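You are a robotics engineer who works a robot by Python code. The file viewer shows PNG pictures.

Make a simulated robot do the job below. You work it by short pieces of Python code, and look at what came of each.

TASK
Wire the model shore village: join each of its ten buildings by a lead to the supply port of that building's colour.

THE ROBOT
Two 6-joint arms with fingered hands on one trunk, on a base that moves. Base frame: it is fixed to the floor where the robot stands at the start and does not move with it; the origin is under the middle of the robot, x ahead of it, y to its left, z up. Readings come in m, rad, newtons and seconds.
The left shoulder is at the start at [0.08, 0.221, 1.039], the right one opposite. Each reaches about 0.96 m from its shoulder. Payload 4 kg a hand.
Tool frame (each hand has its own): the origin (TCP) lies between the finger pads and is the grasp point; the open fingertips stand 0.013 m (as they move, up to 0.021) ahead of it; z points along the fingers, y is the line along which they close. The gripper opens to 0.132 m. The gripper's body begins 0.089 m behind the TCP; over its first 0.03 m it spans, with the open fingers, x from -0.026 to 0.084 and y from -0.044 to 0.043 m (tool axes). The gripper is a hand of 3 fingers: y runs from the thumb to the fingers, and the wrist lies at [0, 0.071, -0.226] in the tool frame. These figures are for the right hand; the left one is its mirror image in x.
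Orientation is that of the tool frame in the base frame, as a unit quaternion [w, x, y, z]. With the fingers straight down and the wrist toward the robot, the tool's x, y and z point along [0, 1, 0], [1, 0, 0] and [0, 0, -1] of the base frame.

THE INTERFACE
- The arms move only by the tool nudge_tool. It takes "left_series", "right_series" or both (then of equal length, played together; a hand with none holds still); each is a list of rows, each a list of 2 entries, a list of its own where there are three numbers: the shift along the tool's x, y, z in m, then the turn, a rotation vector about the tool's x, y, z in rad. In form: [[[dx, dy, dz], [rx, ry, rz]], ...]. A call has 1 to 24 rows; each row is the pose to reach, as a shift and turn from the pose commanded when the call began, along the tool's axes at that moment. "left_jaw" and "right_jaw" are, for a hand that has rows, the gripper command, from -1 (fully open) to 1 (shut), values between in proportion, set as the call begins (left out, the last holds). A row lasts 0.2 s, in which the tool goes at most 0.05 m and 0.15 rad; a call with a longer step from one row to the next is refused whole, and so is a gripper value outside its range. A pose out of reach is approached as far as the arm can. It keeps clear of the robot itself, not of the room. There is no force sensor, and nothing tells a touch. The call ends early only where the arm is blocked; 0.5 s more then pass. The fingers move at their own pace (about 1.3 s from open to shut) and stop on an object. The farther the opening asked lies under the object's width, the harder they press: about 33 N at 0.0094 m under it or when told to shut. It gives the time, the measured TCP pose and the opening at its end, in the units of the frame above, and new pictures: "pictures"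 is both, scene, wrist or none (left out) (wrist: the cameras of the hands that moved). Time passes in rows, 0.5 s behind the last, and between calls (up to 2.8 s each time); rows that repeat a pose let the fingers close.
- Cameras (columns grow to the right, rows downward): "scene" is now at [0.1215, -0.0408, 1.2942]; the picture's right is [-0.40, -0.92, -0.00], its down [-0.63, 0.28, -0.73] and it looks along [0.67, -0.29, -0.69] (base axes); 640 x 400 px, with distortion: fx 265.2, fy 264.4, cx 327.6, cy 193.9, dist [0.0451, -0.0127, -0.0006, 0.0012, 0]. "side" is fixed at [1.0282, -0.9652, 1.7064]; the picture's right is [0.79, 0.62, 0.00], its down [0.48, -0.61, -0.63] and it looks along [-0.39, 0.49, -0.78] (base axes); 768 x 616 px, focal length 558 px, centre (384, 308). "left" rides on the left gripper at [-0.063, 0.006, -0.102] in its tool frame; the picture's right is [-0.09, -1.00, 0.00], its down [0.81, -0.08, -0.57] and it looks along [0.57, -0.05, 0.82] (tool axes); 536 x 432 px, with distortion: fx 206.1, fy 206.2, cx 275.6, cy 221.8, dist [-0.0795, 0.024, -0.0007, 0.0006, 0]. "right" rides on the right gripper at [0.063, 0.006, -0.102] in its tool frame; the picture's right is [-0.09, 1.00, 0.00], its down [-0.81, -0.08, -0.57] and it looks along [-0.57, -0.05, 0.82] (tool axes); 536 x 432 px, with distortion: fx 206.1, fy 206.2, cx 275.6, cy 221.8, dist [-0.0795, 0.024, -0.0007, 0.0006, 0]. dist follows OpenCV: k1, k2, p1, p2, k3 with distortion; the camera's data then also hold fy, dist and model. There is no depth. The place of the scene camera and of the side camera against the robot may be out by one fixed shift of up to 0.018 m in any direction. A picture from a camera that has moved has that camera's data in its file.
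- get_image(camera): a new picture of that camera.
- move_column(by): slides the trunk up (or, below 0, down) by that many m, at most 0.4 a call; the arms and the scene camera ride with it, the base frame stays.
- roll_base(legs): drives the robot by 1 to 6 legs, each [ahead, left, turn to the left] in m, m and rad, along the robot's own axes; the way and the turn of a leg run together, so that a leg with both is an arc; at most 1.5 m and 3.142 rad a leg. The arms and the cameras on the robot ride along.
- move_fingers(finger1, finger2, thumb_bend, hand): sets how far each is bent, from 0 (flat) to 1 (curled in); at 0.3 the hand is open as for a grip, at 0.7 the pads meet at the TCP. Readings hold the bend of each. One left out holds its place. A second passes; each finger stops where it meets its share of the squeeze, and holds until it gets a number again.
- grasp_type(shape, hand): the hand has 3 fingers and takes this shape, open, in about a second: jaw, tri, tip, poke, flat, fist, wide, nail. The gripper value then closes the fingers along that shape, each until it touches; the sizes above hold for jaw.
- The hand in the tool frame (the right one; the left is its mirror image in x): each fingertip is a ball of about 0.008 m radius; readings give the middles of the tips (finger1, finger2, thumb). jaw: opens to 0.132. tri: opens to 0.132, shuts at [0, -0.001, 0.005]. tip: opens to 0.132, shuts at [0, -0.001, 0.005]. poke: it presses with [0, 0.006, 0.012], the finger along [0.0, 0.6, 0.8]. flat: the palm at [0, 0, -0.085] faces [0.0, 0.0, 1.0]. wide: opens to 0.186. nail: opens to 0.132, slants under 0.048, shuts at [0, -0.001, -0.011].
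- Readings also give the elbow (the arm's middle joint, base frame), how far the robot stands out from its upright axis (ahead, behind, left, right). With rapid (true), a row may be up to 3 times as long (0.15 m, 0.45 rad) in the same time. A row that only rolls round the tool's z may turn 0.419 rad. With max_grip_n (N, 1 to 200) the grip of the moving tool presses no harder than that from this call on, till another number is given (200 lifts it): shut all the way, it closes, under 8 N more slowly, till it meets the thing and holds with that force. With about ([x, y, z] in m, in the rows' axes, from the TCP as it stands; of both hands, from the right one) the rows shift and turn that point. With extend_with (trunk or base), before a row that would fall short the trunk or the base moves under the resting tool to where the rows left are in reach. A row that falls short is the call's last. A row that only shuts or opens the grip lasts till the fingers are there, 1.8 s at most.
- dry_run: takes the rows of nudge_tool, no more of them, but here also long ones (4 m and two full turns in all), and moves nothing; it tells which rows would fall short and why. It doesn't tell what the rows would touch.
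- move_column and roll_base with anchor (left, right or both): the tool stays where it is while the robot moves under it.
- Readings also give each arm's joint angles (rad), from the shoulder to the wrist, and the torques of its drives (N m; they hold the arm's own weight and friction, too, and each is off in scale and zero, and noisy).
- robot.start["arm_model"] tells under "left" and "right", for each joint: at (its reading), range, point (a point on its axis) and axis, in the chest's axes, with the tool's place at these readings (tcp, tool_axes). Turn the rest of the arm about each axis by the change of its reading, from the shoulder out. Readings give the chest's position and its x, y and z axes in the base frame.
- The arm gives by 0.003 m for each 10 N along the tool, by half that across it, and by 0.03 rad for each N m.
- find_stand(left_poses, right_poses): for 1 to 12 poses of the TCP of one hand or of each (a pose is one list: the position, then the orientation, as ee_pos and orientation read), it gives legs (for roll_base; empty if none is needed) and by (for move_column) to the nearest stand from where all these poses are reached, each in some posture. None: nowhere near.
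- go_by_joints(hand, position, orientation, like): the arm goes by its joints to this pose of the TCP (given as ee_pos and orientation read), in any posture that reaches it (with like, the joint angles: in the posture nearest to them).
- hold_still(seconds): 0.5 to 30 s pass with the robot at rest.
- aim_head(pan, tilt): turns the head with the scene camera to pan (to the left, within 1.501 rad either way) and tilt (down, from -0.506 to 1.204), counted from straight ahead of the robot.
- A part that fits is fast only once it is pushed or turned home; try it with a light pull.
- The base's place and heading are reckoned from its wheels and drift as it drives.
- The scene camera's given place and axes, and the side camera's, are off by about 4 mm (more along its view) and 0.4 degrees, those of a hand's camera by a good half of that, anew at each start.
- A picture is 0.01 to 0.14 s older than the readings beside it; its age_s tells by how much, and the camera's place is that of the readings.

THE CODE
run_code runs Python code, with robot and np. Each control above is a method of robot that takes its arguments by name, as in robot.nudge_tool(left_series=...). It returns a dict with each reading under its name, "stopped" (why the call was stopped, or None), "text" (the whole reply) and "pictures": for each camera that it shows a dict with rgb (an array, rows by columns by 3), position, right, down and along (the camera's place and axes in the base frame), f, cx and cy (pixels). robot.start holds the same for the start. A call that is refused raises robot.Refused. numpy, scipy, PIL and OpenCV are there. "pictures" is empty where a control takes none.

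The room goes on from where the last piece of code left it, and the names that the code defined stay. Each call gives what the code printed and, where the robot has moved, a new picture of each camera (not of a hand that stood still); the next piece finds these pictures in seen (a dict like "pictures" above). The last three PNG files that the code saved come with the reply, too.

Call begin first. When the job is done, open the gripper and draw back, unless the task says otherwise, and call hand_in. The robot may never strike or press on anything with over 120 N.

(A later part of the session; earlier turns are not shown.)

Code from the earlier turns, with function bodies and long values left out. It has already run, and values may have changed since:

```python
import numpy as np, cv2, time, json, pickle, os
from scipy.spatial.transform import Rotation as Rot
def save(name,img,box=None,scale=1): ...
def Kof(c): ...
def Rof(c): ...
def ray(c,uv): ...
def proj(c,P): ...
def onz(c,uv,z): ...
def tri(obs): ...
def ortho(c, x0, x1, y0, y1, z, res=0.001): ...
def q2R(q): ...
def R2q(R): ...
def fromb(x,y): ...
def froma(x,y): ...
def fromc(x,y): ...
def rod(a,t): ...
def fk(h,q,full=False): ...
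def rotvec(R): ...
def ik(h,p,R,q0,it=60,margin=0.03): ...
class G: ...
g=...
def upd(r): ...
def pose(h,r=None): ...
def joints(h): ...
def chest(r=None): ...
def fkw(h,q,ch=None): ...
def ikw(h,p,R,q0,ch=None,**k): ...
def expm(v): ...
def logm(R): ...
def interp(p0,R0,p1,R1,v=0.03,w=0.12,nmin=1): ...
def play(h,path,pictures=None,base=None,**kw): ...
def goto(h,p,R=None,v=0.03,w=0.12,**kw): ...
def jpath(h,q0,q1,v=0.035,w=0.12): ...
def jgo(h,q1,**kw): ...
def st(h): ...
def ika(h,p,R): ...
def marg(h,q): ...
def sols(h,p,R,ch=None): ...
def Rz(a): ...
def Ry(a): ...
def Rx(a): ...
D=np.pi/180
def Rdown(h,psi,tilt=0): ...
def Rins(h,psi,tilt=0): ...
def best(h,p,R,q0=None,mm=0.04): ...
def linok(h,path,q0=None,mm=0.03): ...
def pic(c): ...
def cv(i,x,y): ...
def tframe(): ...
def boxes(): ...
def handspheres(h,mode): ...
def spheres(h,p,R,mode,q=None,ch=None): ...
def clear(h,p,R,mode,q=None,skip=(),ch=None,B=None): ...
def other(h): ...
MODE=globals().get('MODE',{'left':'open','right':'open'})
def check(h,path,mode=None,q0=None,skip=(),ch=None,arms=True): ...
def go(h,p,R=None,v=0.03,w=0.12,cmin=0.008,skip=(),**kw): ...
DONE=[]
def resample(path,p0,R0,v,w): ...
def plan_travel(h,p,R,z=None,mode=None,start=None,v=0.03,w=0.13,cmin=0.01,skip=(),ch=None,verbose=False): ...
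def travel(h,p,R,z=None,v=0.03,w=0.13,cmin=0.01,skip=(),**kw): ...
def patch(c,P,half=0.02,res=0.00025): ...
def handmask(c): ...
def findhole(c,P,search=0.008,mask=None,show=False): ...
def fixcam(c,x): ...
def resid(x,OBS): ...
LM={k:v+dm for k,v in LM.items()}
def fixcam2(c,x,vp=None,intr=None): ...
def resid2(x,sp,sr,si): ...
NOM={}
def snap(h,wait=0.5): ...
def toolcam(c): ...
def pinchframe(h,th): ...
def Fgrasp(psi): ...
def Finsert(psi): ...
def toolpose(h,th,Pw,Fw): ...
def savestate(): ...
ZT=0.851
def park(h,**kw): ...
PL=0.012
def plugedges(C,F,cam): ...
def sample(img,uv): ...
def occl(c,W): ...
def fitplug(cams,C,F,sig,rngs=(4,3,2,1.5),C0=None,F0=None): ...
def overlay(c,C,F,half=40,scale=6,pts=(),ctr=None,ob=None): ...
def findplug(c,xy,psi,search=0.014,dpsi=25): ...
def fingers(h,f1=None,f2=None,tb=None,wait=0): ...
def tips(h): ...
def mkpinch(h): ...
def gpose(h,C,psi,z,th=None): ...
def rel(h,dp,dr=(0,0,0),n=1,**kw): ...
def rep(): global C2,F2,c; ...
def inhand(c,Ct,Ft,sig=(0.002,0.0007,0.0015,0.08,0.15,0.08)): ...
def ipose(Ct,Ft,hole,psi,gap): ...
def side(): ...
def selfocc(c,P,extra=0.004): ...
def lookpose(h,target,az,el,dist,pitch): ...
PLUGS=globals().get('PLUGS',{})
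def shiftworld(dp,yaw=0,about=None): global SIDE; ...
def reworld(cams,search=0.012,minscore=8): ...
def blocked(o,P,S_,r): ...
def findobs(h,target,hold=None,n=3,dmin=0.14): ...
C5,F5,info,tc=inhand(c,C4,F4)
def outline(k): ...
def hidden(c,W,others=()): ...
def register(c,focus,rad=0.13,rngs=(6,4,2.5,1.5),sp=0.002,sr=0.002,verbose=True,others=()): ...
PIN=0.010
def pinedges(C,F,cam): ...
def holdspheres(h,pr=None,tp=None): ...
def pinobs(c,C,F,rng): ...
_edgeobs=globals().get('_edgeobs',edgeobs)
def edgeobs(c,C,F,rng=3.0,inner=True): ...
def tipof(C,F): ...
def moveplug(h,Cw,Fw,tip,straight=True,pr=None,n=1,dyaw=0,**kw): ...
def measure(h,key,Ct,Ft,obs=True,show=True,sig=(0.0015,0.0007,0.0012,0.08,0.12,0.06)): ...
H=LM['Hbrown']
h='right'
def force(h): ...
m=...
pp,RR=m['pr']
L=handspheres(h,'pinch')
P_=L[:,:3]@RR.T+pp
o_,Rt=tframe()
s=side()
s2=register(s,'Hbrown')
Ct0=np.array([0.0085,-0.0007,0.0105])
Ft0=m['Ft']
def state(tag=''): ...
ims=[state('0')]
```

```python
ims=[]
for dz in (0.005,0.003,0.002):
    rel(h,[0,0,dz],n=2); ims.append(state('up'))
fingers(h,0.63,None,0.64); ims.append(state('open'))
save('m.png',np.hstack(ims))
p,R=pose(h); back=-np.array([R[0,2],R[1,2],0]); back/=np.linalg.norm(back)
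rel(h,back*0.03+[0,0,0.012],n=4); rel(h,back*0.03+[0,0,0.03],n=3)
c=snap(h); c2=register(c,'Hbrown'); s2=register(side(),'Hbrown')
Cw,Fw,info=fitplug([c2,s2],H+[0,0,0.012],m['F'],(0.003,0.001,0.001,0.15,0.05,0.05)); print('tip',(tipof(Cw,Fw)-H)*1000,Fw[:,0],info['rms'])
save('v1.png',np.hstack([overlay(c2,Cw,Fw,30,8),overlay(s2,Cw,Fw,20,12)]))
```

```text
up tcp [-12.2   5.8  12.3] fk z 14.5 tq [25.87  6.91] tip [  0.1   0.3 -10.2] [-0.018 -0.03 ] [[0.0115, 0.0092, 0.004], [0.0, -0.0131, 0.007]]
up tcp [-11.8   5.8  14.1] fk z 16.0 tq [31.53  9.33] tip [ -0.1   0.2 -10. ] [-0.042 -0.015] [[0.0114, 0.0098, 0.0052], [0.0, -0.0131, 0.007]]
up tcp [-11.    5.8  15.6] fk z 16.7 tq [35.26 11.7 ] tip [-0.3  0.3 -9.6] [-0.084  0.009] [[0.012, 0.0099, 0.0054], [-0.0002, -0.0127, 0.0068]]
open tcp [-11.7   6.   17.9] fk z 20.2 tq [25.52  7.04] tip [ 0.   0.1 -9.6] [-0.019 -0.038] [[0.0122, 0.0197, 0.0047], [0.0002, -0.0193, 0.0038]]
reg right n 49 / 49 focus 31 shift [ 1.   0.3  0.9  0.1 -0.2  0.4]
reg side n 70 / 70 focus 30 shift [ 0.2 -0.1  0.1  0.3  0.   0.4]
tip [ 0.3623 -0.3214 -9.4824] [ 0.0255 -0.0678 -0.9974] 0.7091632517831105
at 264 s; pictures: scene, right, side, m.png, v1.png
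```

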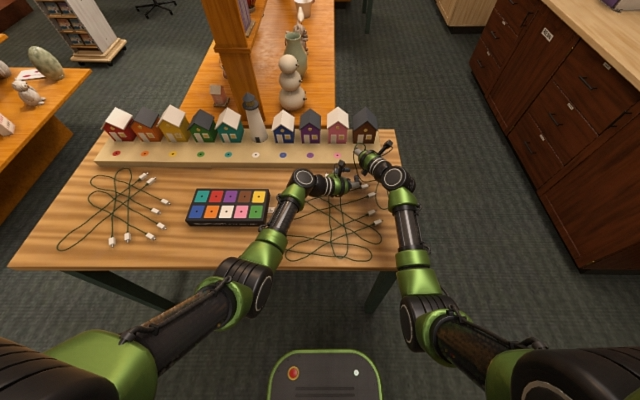

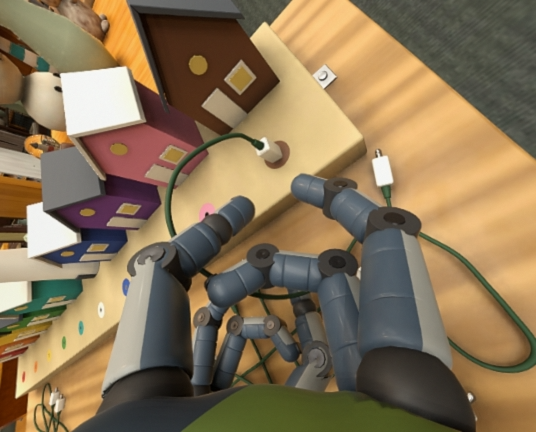

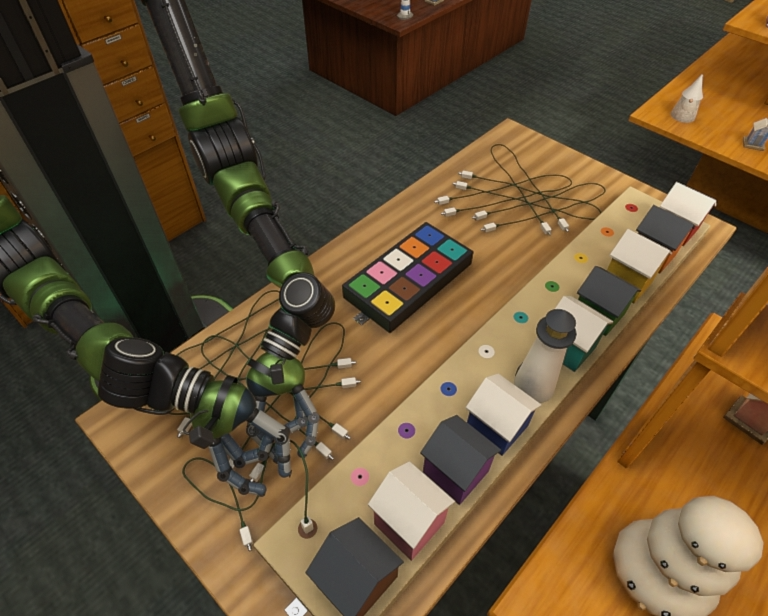

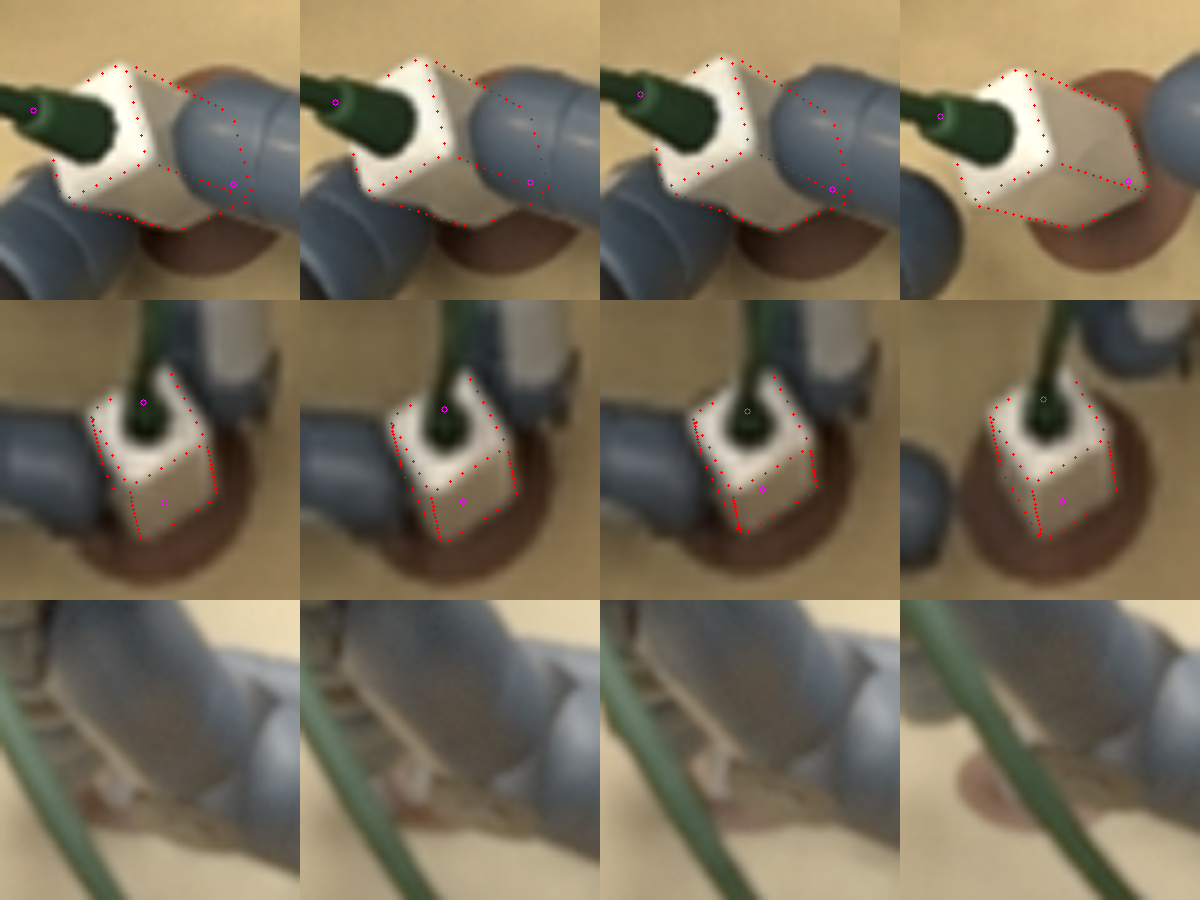

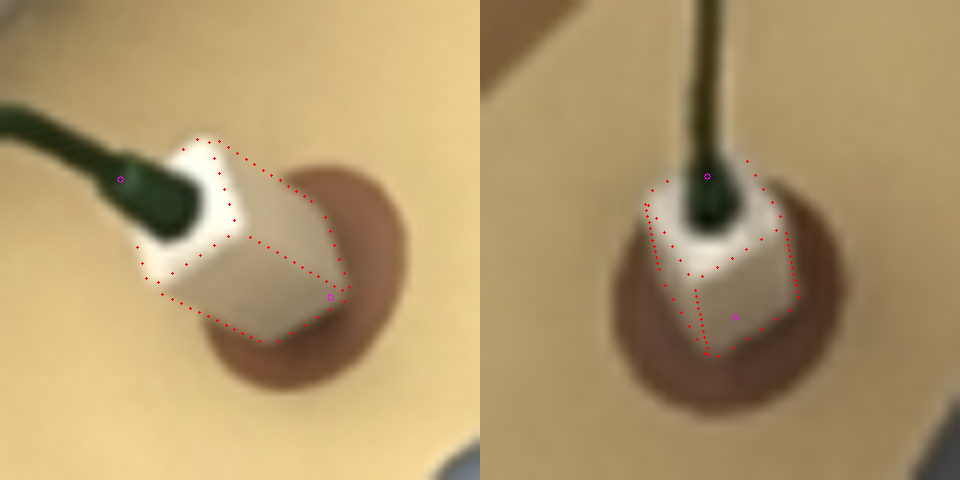

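```python
DONE.append('Hbrown'); savestate()
rel('left',[-0.03,0.04,0.12],n=5); park('left')
h='right'
rel(h,[-0.03,0,0.08],n=4)
travel(h,[0.47,-0.66,0.91],Rins(h,-10*D,65*D)); a1=snap(h)
travel(h,[0.44,-0.60,0.91],Rins(h,-10*D,65*D)); a2=snap(h)
save('v1.png',np.hstack([ortho(a1,0.36,0.58,-0.80,-0.56,ZT+0.003,0.0003),ortho(a2,0.36,0.58,-0.74,-0.50,ZT+0.003,0.0003)]))
```

```text
at 278 s; pictures: scene, right, left, side, v1.png
```

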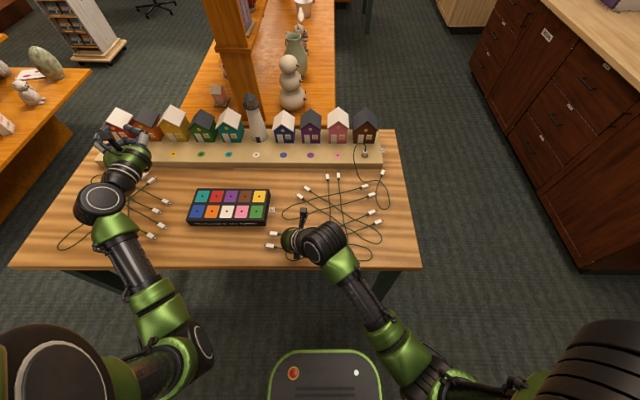

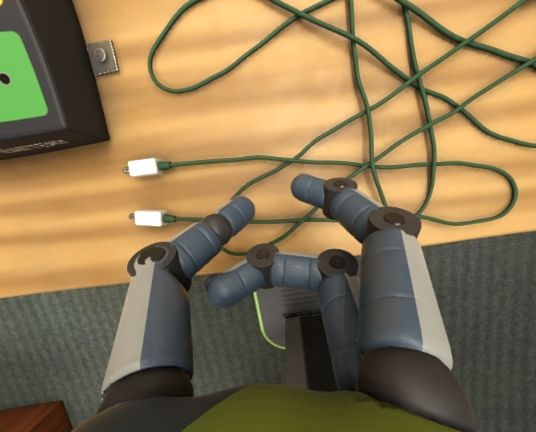

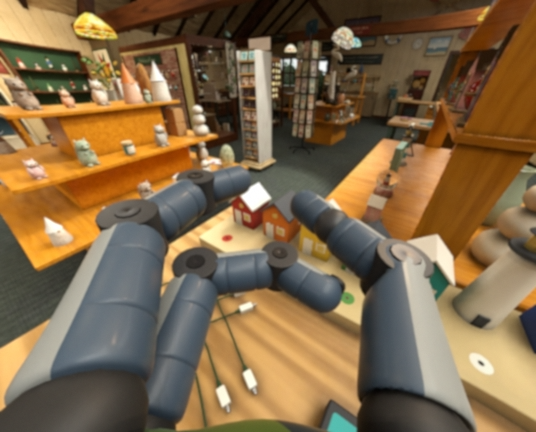

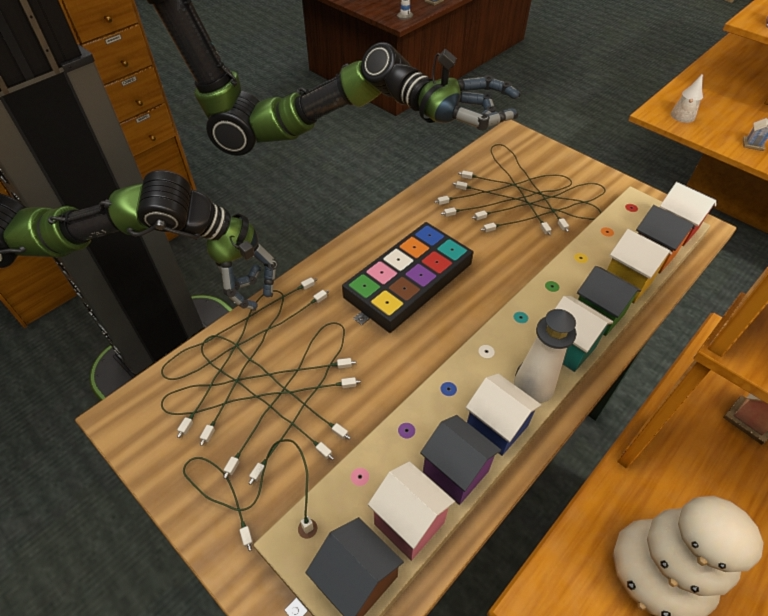

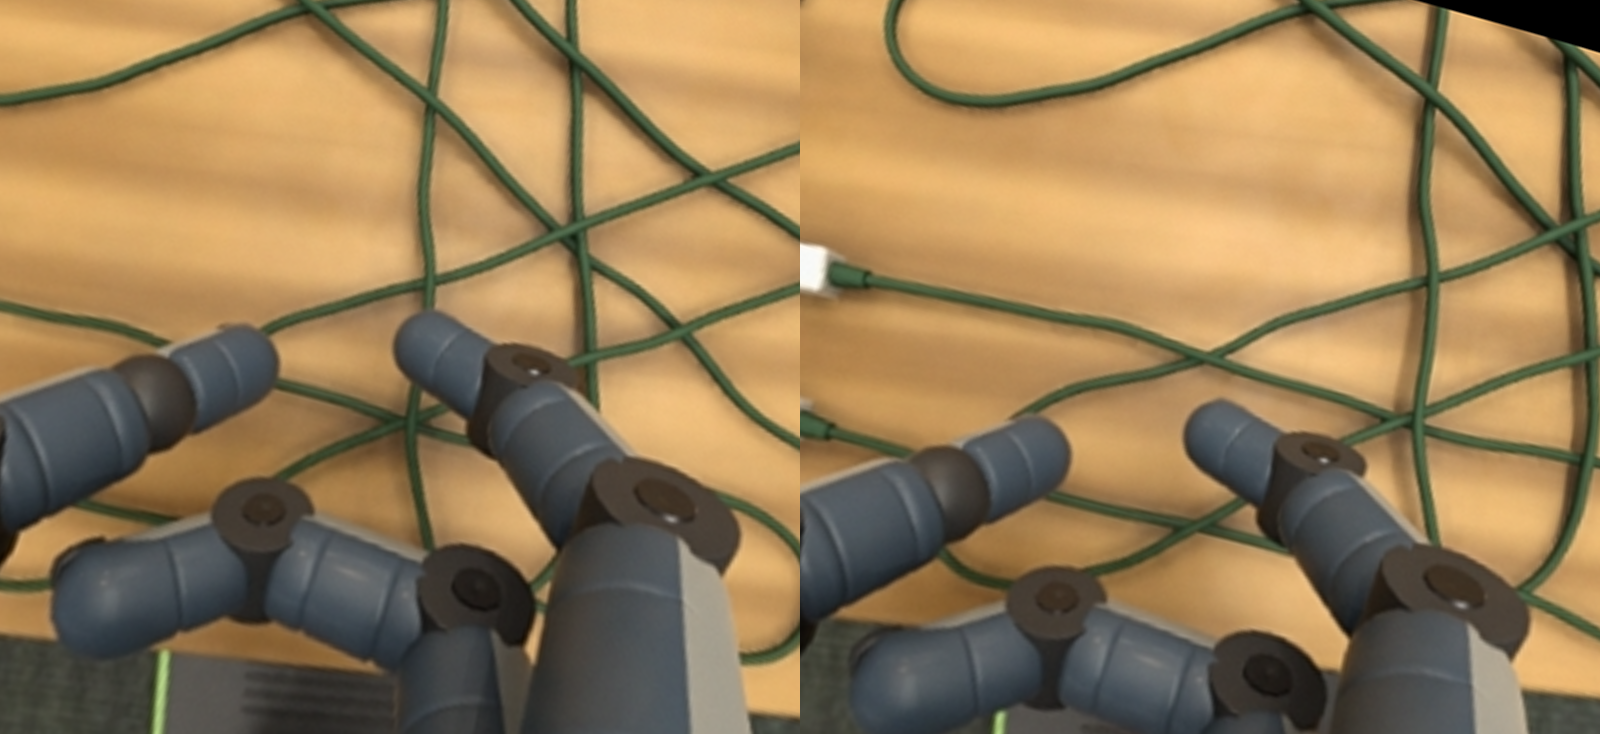

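```python
lib14 = r'''
SG=0.005; TH=38*D
def pinchframe(h,th):
    sg=np.array([1 if h=='right' else -1,1,1.])
    w=np.array([0,0,1.]); v=np.array([0.88,-0.475,0])*sg; v/=np.linalg.norm(v)
    a=-v*np.cos(th)+w*np.sin(th); d=w*np.cos(th)+v*np.sin(th)
    return np.array([0.006,-0.001,0.0055])*sg,np.c_[a,np.cross(d,a),d]
def gpose(h,C,psi,z,th=None):
    F=Fgrasp(psi); P=np.array([C[0],C[1],0])-SG*F[:,0]; P[2]=ZT+z; return toolpose(h,th or TH,P,F)
def nominal(h,th=None):
    pt,Fp=pinchframe(h,th or TH); return pt+Fp@[SG,0,0.005],Fp
def ipose(Ct,Ft,hole,psi,gap):
    Fw=Finsert(psi); R=Fw@Ft.T; return np.array(hole)+[0,0,gap+PL+PIN]-R@Ct,R
def findstand(h,poses,n=4):
    c,Rc=chest(); o,Rt=tframe(); cur=Rt.T@(c-o); out=[]
    for x in (cur[0],-0.84,-0.78,-0.90,-0.74):
      for y in np.r_[cur[1],np.arange(-0.7,0.71,0.05)]:
        for z in np.r_[c[2],np.arange(1.3,1.585,0.04)]:
            ch=(o+Rt@np.array([x,y,z]),Rc); ms=[]
            for p,R in poses:
                so=[(min(m,q[3]-0.3),q) for m,q in sols(h,p,R,ch) if q[5]<0]
                ms.append(so[0][0] if so else -9)
                if ms[-1]<0.05: break
            m=min(ms)
            if m<0.1: continue
            mv=np.hypot(x-cur[0],y-cur[1]); cost=-min(m,0.35)+(0.08+0.15*mv if mv>1e-6 else 0)+(0.03+0.1*abs(z-c[2]) if abs(z-c[2])>1e-6 else 0)
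            out.append((round(cost,3),round(m,2),np.round(Rc.T@(ch[0]-c),3),round(z,3)))
    out.sort(key=lambda t:t[0]); return out[:n]
def lift(h,z):
    p,R=pose(h)
    if p[2]<z: go(h,[p[0],p[1],z],R,cmin=-0.005)
def restand(d):
    if abs(d[2])>0.004 and d[2]>0: upd(robot.move_column(by=float(d[2])))
    if np.hypot(d[0],d[1])>0.004:
        r=upd(robot.roll_base(legs=[[float(d[0]),float(d[1]),0.0]])); upd(robot.hold_still(seconds=1.0))
    if abs(d[2])>0.004 and d[2]<0: upd(robot.move_column(by=float(d[2])))
    o,Rt=tframe(); print('stand',Rt.T@(chest()[0]-o))
def reltips(c,C,F):
    pp,RR=c['pose']; return ((c['tips']@RR.T+pp-C)@F)[[0,2]]
def relmove(h,pr,p1,R1,n=1,**kw):
    p,R=pr; dr=logm(R.T@R1); dp=R.T@(p1-p); n=max(n,int(np.ceil(np.linalg.norm(dr)/0.1)),int(np.ceil(np.linalg.norm(dp)/0.02)))
    return upd(robot.nudge_tool(**{h+'_series':[[(dp*k/n).tolist(),(dr*k/n).tolist()] for k in range(1,n+1)]},**kw))
def hover(h,xy,psi,th=None,search=0.016,dpsi=25,z=None):
    fingers(h,0.645,None,0.655)
    travel(h,*gpose(h,xy,psi,0.055,th),z=z); c=snap(h)
    C,psi,F,info=findplug(c,xy,psi,search,dpsi); print('plug',C,round(psi/D,1),'rms %.2f score %.0f'%(info['rms'],info['score']))
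    g.pk=dict(h=h,C=C,psi=psi,th=th or TH); g.im=overlay(c,C,F,45,5); return C,psi
def pick(h,C=None,psi=None,th=None):
    C=g.pk['C'] if C is None else C; psi=g.pk['psi'] if psi is None else psi; th=th or g.pk['th']; ims=[g.im]
    go(h,*gpose(h,C,psi,0.027,th),v=0.015,cmin=0.002); c=snap(h)
    C1,psi1,F,info=findplug(c,C,psi,0.004,6); psi=psi+0.5*((psi1-psi+np.pi)%(2*np.pi)-np.pi); C=0.3*C+0.7*C1
    p,R=gpose(h,C,psi,0.0112,th); cl=clear(h,p,R,'pinch',skip=('table',))
    if cl[0]<0.002: raise RuntimeError('grasp too close: %s'%(cl,))
    relmove(h,c['pose'],p,R,n=3)
    for it in range(3):
        c=snap(h); C1,F1,info=fitplug([c],C,Fgrasp(psi),[0.0015,0.0015,0.0004,0.01,0.01,0.03],rngs=(3,2,1.5)); t=reltips(c,C1,F1)
        ea=t[:,0].mean()+SG-0.0003; eb=t[:,1].mean()+(0.0007 if h=='right' else -0.0007); ez=-t[1,2]-0.0048
        print('tips',(t*1000).round(1).tolist(),'err',round(ea*1000,1),round(eb*1000,1),round(ez*1000,1))
        if abs(ea)<0.0016 and abs(eb)<0.0013 and ez<0.0008: break
        if it<2: rel(h,-ea*F1[:,0]-eb*F1[:,1]-np.array([0,0,max(0,min(ez,0.002))]))
    ims.append(overlay(c,C1,F1,45,5))
    fingers(h,0.72,None,0.70,wait=0.5); rel(h,[0,0,0.045],n=5); c=snap(h)
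    Ct,Ft=nominal(h,th); Ct,Ft,info,tc=inhand(c,Ct,Ft,(0.002,0.001,0.0015,0.1,0.15,0.1)); tp=tips(h)
    print('held: gap %.1f'%(1000*np.linalg.norm(tp[0]-tp[2])),'dev',(info['x'][:3]*1000).round(1),(info['x'][3:6]/D).round(1),'rms %.2f'%info['rms'])
    ims.append(overlay(tc,Ct,Ft,45,5)); save('p.png',np.hstack(ims)); g.Ct,g.Ft=Ct,Ft; g.h=h
def carry(h,key,az,z=1.0,via=(),gap=0.03):
    p,R=ipose(g.Ct,g.Ft,LM[key],az,gap)
    for v_ in via: travel(h,v_,R,z=z,cmin=0.02)
    travel(h,p,R,z=None if len(via) else z,cmin=0.008); g.key=key; g.az=az
def sideok(c2,Cw):
    hs=holdspheres(c2['hand'],c2['pose']); P,r=spheres(c2['hand'],*c2['pose'],'pinch',joints(c2['hand']))
    oh=other(c2['hand']); PO,rO=spheres(oh,*pose(oh),MODE[oh],joints(oh))
    return np.vstack([hs,np.c_[P,r][-11:],np.c_[PO,rO]])
_edgeobs0=_edgeobs
def edgeobs(c,C,F,rng=3.0,inner=True):
    if 'occ' in c: return pinobs(c,C,F,rng)
    if 'hid' in c:
        o=_edgeobs0(c,C,F,min(rng,2.0),inner); W=o['P']@F.T+C; hs=c['hid'].copy(); hs[:,3]+=0.001
        o['w']=o['w']*~hidden(dict(position=c['position']),W+0.004*(c['position']-W)/np.linalg.norm(c['position']-W,axis=1)[:,None],[hs])*c.get('wt',0.7)
        return o
    return _edgeobs0(c,C,F,rng,inner)
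def meas(h,key,useside=True,sig=(0.0012,0.0007,0.001,0.08,0.12,0.06),keep=True,big=False,tag=''):
    H=LM[key]; c=snap(h); c2=register(c,key,verbose=False,**(dict(rngs=(12,8,5,2.5,1.5),sp=0.005) if big else {})); pp,RR=c2['pose']
    C0,F0=pp+RR@g.Ct,RR@g.Ft
    Cw,Fw,info=fitplug([c2],C0,F0,sig); s='%s reg %d %s own %s %s'%(tag,c2['nreg'],(c2['shift'][:3]*1000).round(1),((tipof(Cw,Fw)-H)*1000).round(1),(Fw[:2,0]/D).round(1))
    ring=list(outline(key)[0][::3]); s2=side(); s2['hid']=sideok(c2,Cw)
    if useside:
        C2,F2,i2=fitplug([c2,s2],Cw,Fw,sig,C0=C0,F0=F0,rngs=(2.5,2,1.5)); ws=i2['ob'][1]['w'].sum()
        s+=' | +side(%.0f) %s %s'%(ws,((tipof(C2,F2)-H)*1000).round(1),(F2[:2,0]/D).round(1))
        if ws>8: Cw,Fw,info=C2,F2,i2
    print(s,'rms %.2f'%info['rms'],'d',(info['x'][:3]*1000).round(1),(info['x'][3:6]/D).round(0),'tq',np.array(g.r[h+'_joint torques'])[[1,3]].round(1))
    g.im=np.vstack([overlay(c2,Cw,Fw,32,5,pts=[H]+ring,ctr=Cw+Fw[:,0]*0.006),overlay(s2,Cw,Fw,16,10,pts=[H])])
    if keep: g.Ct,g.Ft=RR.T@(Cw-pp),RR.T@Fw
    g.m=dict(C=Cw,F=Fw,pr=(pp,RR),err=tipof(Cw,Fw)-H,info=info,shift=c2['shift'],nreg=c2['nreg'],c=c2); return g.m
def align(h,useside=True):
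    key=g.key; ims=[]
    m=meas(h,key,False,big=True,sig=(0.0012,0.0007,0.001,0.1,0.25,0.1)); ims.append(g.im)
    if m['nreg']<10: save('m.png',g.im); raise RuntimeError('socket not seen')
    sh=m['shift'][:3]*[1,1,0]
    if np.linalg.norm(sh)>0.001: shiftworld(-sh)
    else: sh=sh*0
    H=LM[key]; moveplug(h,m['C']-sh,m['F'],H+[0,0,0.012],pr=(m['pr'][0]-sh,m['pr'][1]),n=3)
    m=meas(h,key,useside); ims.append(g.im)
    for it in range(3):
        moveplug(h,m['C'],m['F'],H+[0,0,0.0035],pr=m['pr'],n=2,straight=np.linalg.norm(m['F'][:2,0])>1.5*D)
        m=meas(h,key,useside); 
        if np.linalg.norm(m['err'][:2])<0.0007 and np.linalg.norm(m['F'][:2,0])<3*D: break
    ims.append(g.im); save('m.png',np.hstack(ims))
def press(h,useside=True,steps=(4,8,11,14,16,17.5)):
    key=g.key; m=g.m; e=m['err']; ims=[]; done=0; z0=m['pr'][0][2]-e[2]; ok=False
    for i,dep in enumerate(steps):
        rel(h,[-e[0],-e[1],-e[2]-dep/1000] if i==0 else [0,0,-(dep-done)/1000],n=3 if i==0 else 2); done=dep
        m=meas(h,key,useside,sig=(0.0012,0.001,0.0012,0.08,0.15,0.1),keep=False,tag='%4.1f'%dep); ims.append(g.im); dz=(m['pr'][0][2]-z0)*1000
        print('      hand sank %.1f'%dz)
        if np.linalg.norm(m['F'][:2,0])>13*D or (i==1 and dz>-3.5): print('NOT IN'); break
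        if dep>=14 and dz<-10.8 and m['err'][2]<-0.009: ok=True; break
    g.pressed=done; g.dz=dz; save('m.png',np.hstack(ims[-4:])); return ok
def seated(h,key,F,useside=True):
    H=LM[key]; c2=register(snap(h),key,verbose=False); s2=side(); s2['hid']=sideok(c2,H)
    Cw,Fw,info=fitplug([c2,s2] if useside else [c2],H+[0,0,0.0125],F,(0.003,0.0007,0.0007,0.15,0.05,0.05))
    print('seated',key,'tip',((tipof(Cw,Fw)-H)*1000).round(1),'lean',(Fw[:2,0]/D).round(1),'rms %.2f'%info['rms'],'reg',c2['nreg'])
    save('s.png',np.hstack([overlay(c2,Cw,Fw,30,6),overlay(s2,Cw,Fw,15,12)])); return Cw,Fw
def release(h,useside=True):
    key=g.key; rel(h,[0,0,max(0,(g.pressed+g.dz)/1000+0.0008)],n=2); fingers(h,0.64,None,0.65)
    if key not in DONE: DONE.append(key)
    savestate(); back=-np.array([np.cos(g.az),np.sin(g.az),0])
    rel(h,back*0.022+[0,0,0.012],n=3); rel(h,back*0.02+[0,0,0.02],n=2)
    F=g.m['F']; seated(h,key,Finsert(np.arctan2(F[1,2],F[0,2])),useside)
'''
open('/workdir/lib14.py','w').write(lib14); exec(lib14)
PLUGS.update({'D1':(np.array([0.6690,-0.6166,0.857]),46.4*D),'D2':(np.array([0.637,-0.590,0.857]),46*D),'C1':(np.array([0.7185,-0.738,0.857]),-3*D),'C2':(np.array([0.717,-0.696,0.857]),1.5*D),'F2':(np.array([0.714,-0.908,0.857]),-3*D)})
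h='right'; Ct,Ft=nominal(h)
for az in (0,15,30):
    ps=[gpose(h,*PLUGS['D1'],0.01),gpose(h,*PLUGS['D2'],0.01),ipose(Ct,Ft,LM['Hteal'],az*D,-0.01),ipose(Ct,Ft,LM['Steal'],az*D,-0.01)]
    print(az,findstand(h,ps,3))
```

```text
0 [(np.float64(-0.228), 0.52, array([0.052, 0.272, 0.   ]), np.float64(1.4)), (np.float64(-0.222), np.float64(0.46), array([0.004, 0.323, 0.   ]), np.float64(1.4)), (np.float64(-0.222), np.float64(0.36), array([-0.008,  0.323,  0.   ]), np.float64(1.4))]
15 [(np.float64(-0.241), np.float64(0.56), array([0.09 , 0.172, 0.   ]), np.float64(1.4)), (np.float64(-0.236), np.float64(0.46), array([0.051, 0.222, 0.   ]), np.float64(1.4)), (np.float64(-0.234), np.float64(0.71), array([0.091, 0.222, 0.   ]), np.float64(1.4))]
30 [(np.float64(-0.241), np.float64(0.43), array([0.09 , 0.172, 0.   ]), np.float64(1.4)), (np.float64(-0.234), np.float64(0.58), array([0.091, 0.222, 0.   ]), np.float64(1.4)), (np.float64(-0.228), np.float64(0.4), array([0.052, 0.272, 0.   ]), np.float64(1.4))]
at 278 s; pictures: none, as the robot has not moved
```

```python
np.set_printoptions(legacy='1.25')
h='right'
lift(h,1.08); restand([0.06,0.26,0])
travel(h,[0.66,-0.52,1.0],Rins(h,10*D,45*D)); c=snap(h); reworld([c],0.014); reworld([c],0.004)
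C,psi=hover(h,*PLUGS['D1'])
pick(h)
```

```text
stand [-0.7713 -0.0582  1.4001]
reworld 13 [ 0.7  0.4 -2.1] res mm 0.4 0.1
reworld 13 [ 0.  -0.  -0.3] res mm 0.4 0.1
plug [ 0.6687 -0.6163  0.857 ] 46.3 rms 0.67 score 114
tips [[-2.1, -17.9, -8.4], [-8.3, 18.1, -5.2]] err -0.5 0.8 0.4
held: gap 23.4 dev [ 1.9 -1.4  0.2] [-14.7   1.9   0.6] rms 0.54
at 300 s; pictures: scene, right, left, side, p.png
```

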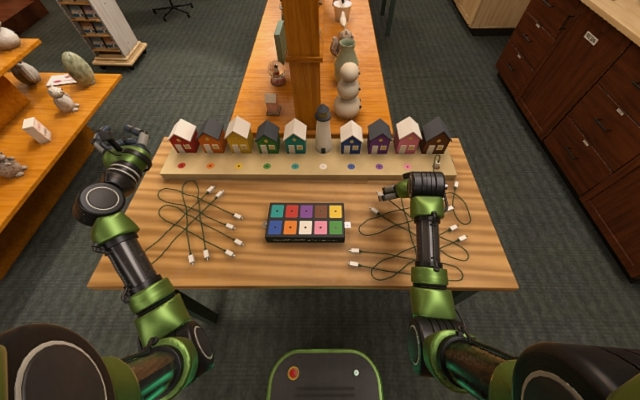

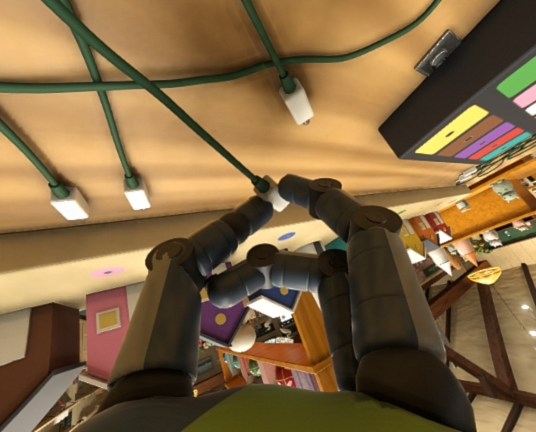

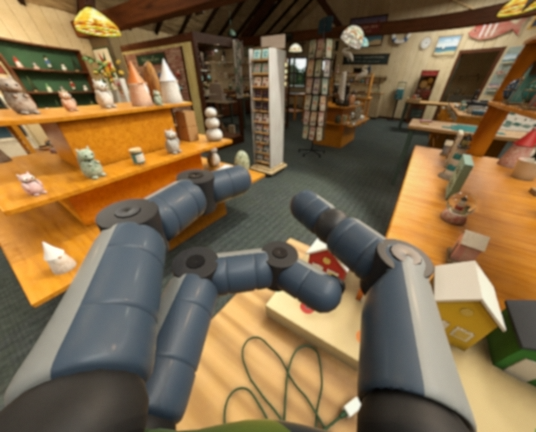

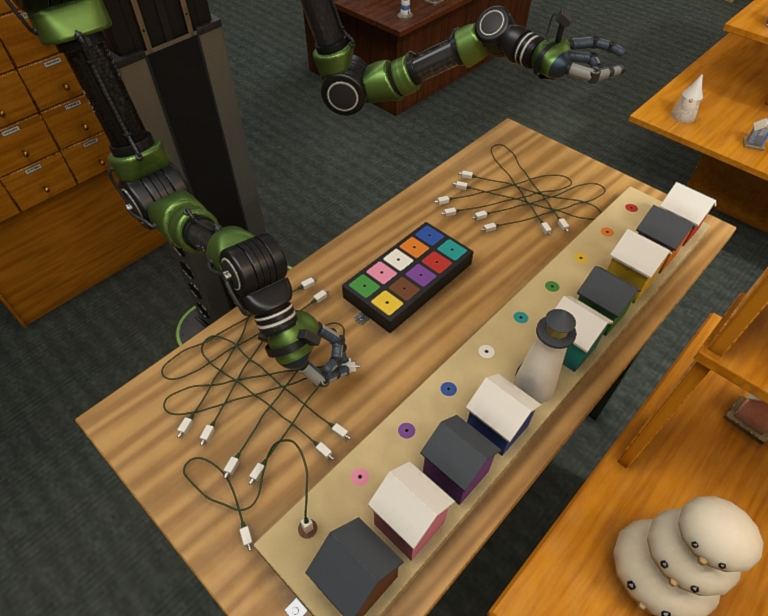

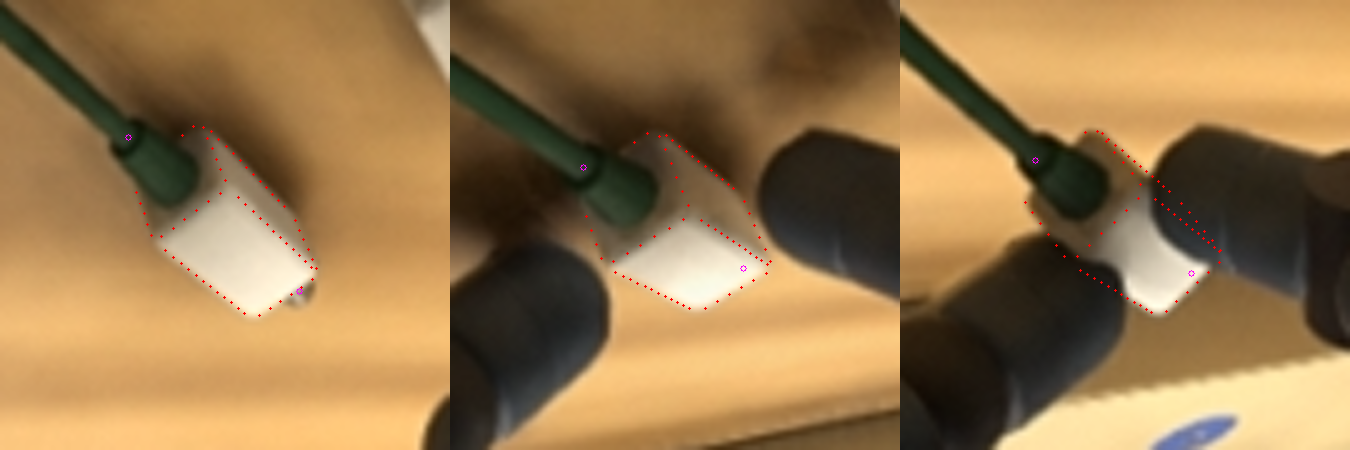

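```python
lib15 = r'''
ROLL=4*D
def gpose(h,C,psi,z,th=None):
    F=Fgrasp(psi); P=np.array([C[0],C[1],0])-SG*F[:,0]; P[2]=ZT+z
    return toolpose(h,th or TH,P,F@Rx(-ROLL if h=='right' else ROLL))
def pick(h,C=None,psi=None,th=None,sq=(0.72,0.70)):
    C=g.pk['C'] if C is None else C; psi=g.pk['psi'] if psi is None else psi; th=th or g.pk['th']; ims=[g.im]
    go(h,*gpose(h,C,psi,0.027,th),v=0.015,cmin=0.002); c=snap(h)
    C1,psi1,F,info=findplug(c,C,psi,0.004,6); psi=psi+0.5*((psi1-psi+np.pi)%(2*np.pi)-np.pi); C=0.3*C+0.7*C1
    p,R=gpose(h,C,psi,0.0102,th); cl=clear(h,p,R,'pinch',skip=('table',))
    if cl[0]<0.002: raise RuntimeError('grasp too close: %s'%(cl,))
    relmove(h,c['pose'],p,R,n=3)
    for it in range(3):
        c=snap(h); C1,F1,info=fitplug([c],C,Fgrasp(psi),[0.0015,0.0015,0.0002,0.01,0.01,0.03],rngs=(3,2,1.5)); t=reltips(c,C1,F1)
        ea=t[:,0].mean()+SG-0.0003; eb=t[:,1].mean()+(0.0007 if h=='right' else -0.0007); ez=-t[:,2].max()-0.0047
        print('tips',(t*1000).round(1).tolist(),'err',round(ea*1000,1),round(eb*1000,1),round(ez*1000,1))
        if abs(ea)<0.0018 and abs(eb)<0.0015 and ez<0.0007: break
        if it<2: rel(h,-ea*F1[:,0]-eb*F1[:,1]-np.array([0,0,max(0,min(ez,0.0012))]))
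    fingers(h,sq[0],None,sq[1],wait=0.5); c=snap(h,0); C2,F2,info=fitplug([c],C1,F1,[0.002,0.002,0.0003,0.1,0.03,0.1],rngs=(3,2,1.5))
    print('closed tips',(reltips(c,C2,F2)*1000).round(1).tolist(),(info['x'][3:6]/D).round(1)); ims.append(overlay(c,C2,F2,45,5))
    rel(h,[0,0,0.045],n=5); c=snap(h)
    Ct,Ft=nominal(h,th); Ct,Ft,info,tc=inhand(c,Ct,Ft,(0.002,0.001,0.0015,0.1,0.15,0.1)); tp=tips(h)
    print('held: gap %.1f'%(1000*np.linalg.norm(tp[0]-tp[2])),'dev',(info['x'][:3]*1000).round(1),(info['x'][3:6]/D).round(1),'rms %.2f'%info['rms'],'tips',(((tp-Ct)@Ft)[[0,2]]*1000).round(1).tolist())
    ims.append(overlay(tc,Ct,Ft,45,5)); save('p.png',np.hstack(ims)); g.Ct,g.Ft=Ct,Ft; g.h=h
def putback(h):
    rel(h,[0,0,-0.0435],n=5); fingers(h,0.645,None,0.655); rel(h,[0,0,0.04],n=4)
'''
open('/workdir/lib15.py','w').write(lib15); exec(lib15)
p,R=gpose(h,C,psi,0.01); print('tip heights',(np.array([[0.012,0.0173,0.0053],[0,-0.0175,0.004],[0.012,0.0103,0.0058],[0,-0.012,0.0063]])@R.T+p)[:,2]-ZT)
putback(h)
C,psi=hover(h,C,psi); pick(h)
```

```text
tip heights [0.0109 0.0108 0.0089 0.0103]
plug [ 0.6703 -0.6164  0.857 ] 42.7 rms 0.76 score 116
tips [[-1.1, -18.2, -6.1], [-7.1, 18.8, -5.1]] err 0.6 1.0 0.4
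closed tips [[-7.0, -11.5, -6.5], [-7.1, 11.7, -7.2]] [-9.6  1.4  2.9]
held: gap 24.9 dev [ 1.2 -0.6 -0.2] [-12.1   2.4   4.9] rms 0.54 tips [[-6.5, -12.3, -8.0], [-5.9, 12.5, -5.4]]
at 313 s; pictures: scene, right, side, p.png
```

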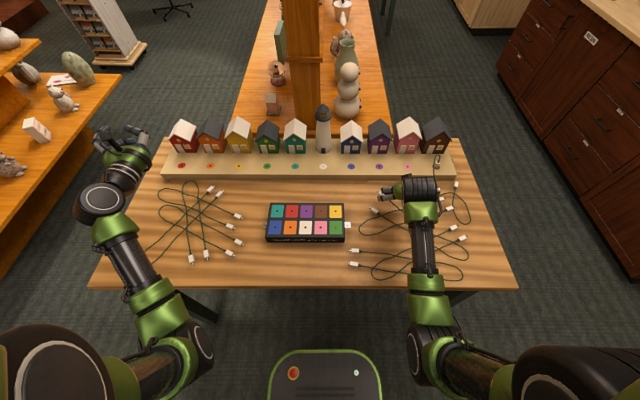

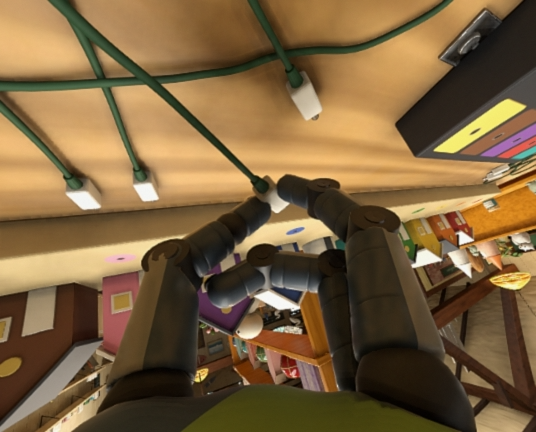

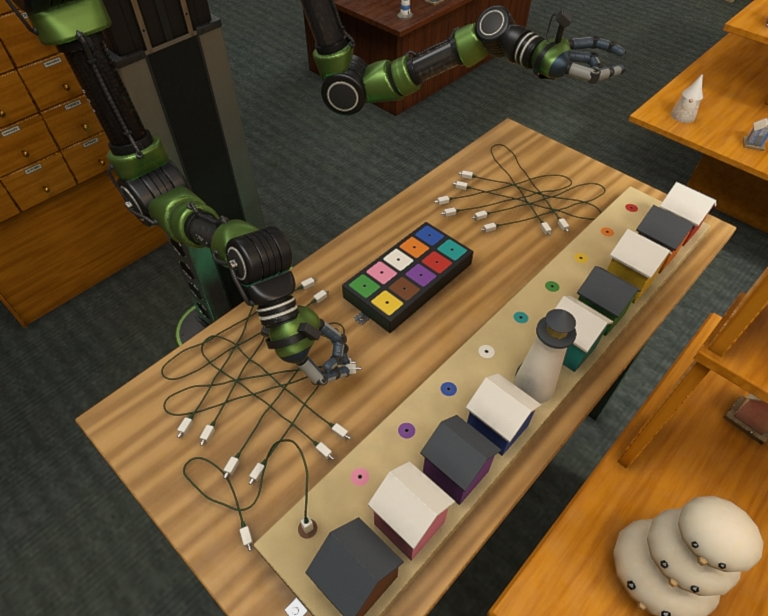

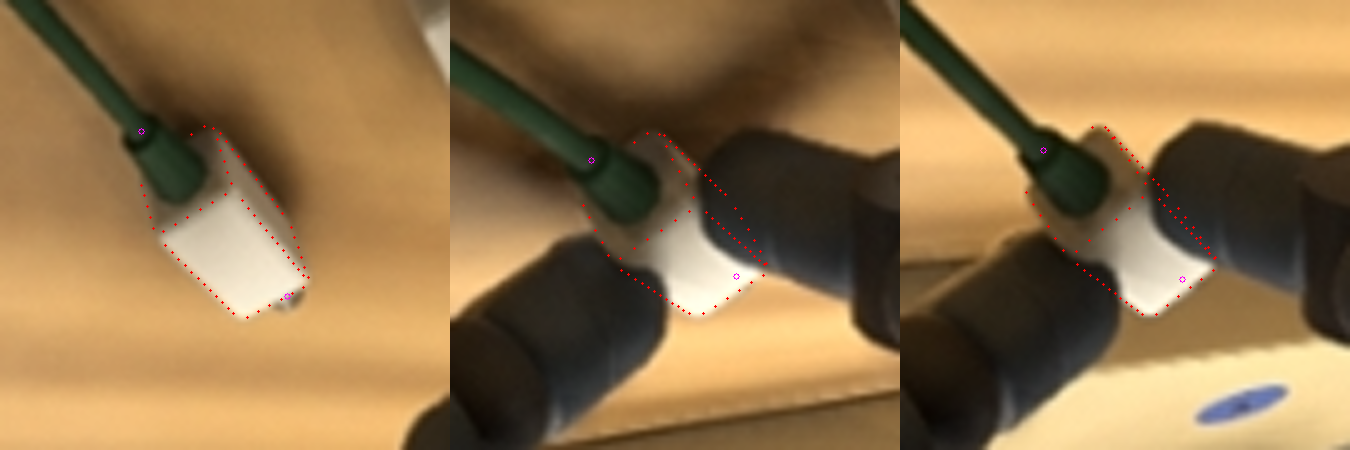

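```python
def findview(h,target,dirn,dists=(0.09,0.11,0.13,0.16),n=3,amin=0.02,N=3000,cone=0.15,cmin=0.03):
    oh=other(h); PO,rO=spheres(oh,*pose(oh),MODE[oh],joints(oh)); B=boxes(); rs=np.random.RandomState(0); out=[]; q0=joints(h)
    for i in range(N):
        d=dirn/np.linalg.norm(dirn)+cone*rs.uniform(-1,1,3); d/=np.linalg.norm(d); dist=rs.choice(dists)
        dc=np.array([rs.uniform(-0.7,0.7),rs.uniform(-0.75,-0.3),1]); dc/=np.linalg.norm(dc)
        Rc=expm(d*rs.uniform(-np.pi,np.pi))@Rot.align_vectors([d],[dc])[0].as_matrix(); R=Rc@NOM[h][1].T; p=target-d*dist-R@NOM[h][0]
        so=[(m,q) for m,q in sols(h,p,R) if m>0.08 and q[5]*q0[5]>0]
        if not so: continue
        m,q=so[0]; P,r=spheres(h,p,R,MODE[h],q); a=float((np.linalg.norm(P[:,None]-PO[None],axis=2)-r[:,None]-rO[None]).min())
        if a<amin: continue
        cl=clear(h,p,R,MODE[h],q,B=B)
        if cl[0]<cmin: continue
        out.append((dist/0.02+0.3*np.abs(q-q0).sum()+3*np.linalg.norm(d-dirn/np.linalg.norm(dirn)),p,R,dict(dist=dist,a=round(a,3),m=round(m,2),q=q.round(2))))
    out.sort(key=lambda o:o[0]); return out[:n]
h='right'
p,R=toolpose(h,TH,[0.66,-0.50,1.03],Fgrasp(70*D)); travel(h,p,R); st(h)
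pp,RR=pose(h); Cw=pp+RR@g.Ct; Fw=RR@g.Ft
ob=findview('left',Cw,-Fw[:,0])
for o in ob: print(o[0],o[1],o[3])
travel('left',ob[0][1],ob[0][2]); cl=snap('left'); c=snap(h,0)
Ct,Ft,info,tc=inhand(c,g.Ct,g.Ft); print(info['x'],tips(h)); pp,RR=c['pose']; Cw=pp+RR@Ct; Fw=RR@Ft
cl['rgb']=(255*(cl['rgb']/255.)**0.7).astype(np.uint8)
save('v1.png',np.hstack([overlay(cl,Cw,Fw,70,6,pts=list(tips(h)@RR.T+pp)),overlay(c,Cw,Fw,42,10)]))
```

```text
right [ 0.6631 -0.5     1.0377] z [ 0.2101  0.5784 -0.7882] x [-0.6872 -0.4861 -0.5398] q [-0.098  0.312  0.     1.923  0.019 -1.58  -2.073] w 0.0084 t 315.3
5.945869094365597 [ 0.6412 -0.4898  0.9624] {'dist': 0.09, 'a': 0.026, 'm': 0.16, 'q': array([-0.12,  0.5 ,  0.  ,  0.92,  1.68, -1.85,  0.79])}
6.070461641086764 [ 0.651  -0.496   0.9562] {'dist': 0.09, 'a': 0.034, 'm': 0.11, 'q': array([-0.13,  0.56,  0.  ,  0.76,  1.65, -1.9 ,  0.46])}
6.127896692038469 [ 0.6127 -0.4672  0.9754] {'dist': 0.09, 'a': 0.021, 'm': 0.17, 'q': array([-0.12,  0.49,  0.  ,  1.08,  1.64, -1.83,  1.43])}
[-0.0007  0.0002  0.0002 -0.0575  0.0083 -0.0138  0.0134] [[ 0.0125  0.0123  0.0057]
 [-0.0119 -0.0215 -0.0438]
 [ 0.0003 -0.009   0.002 ]]
at 321 s; pictures: scene, right, left, side, v1.png
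```

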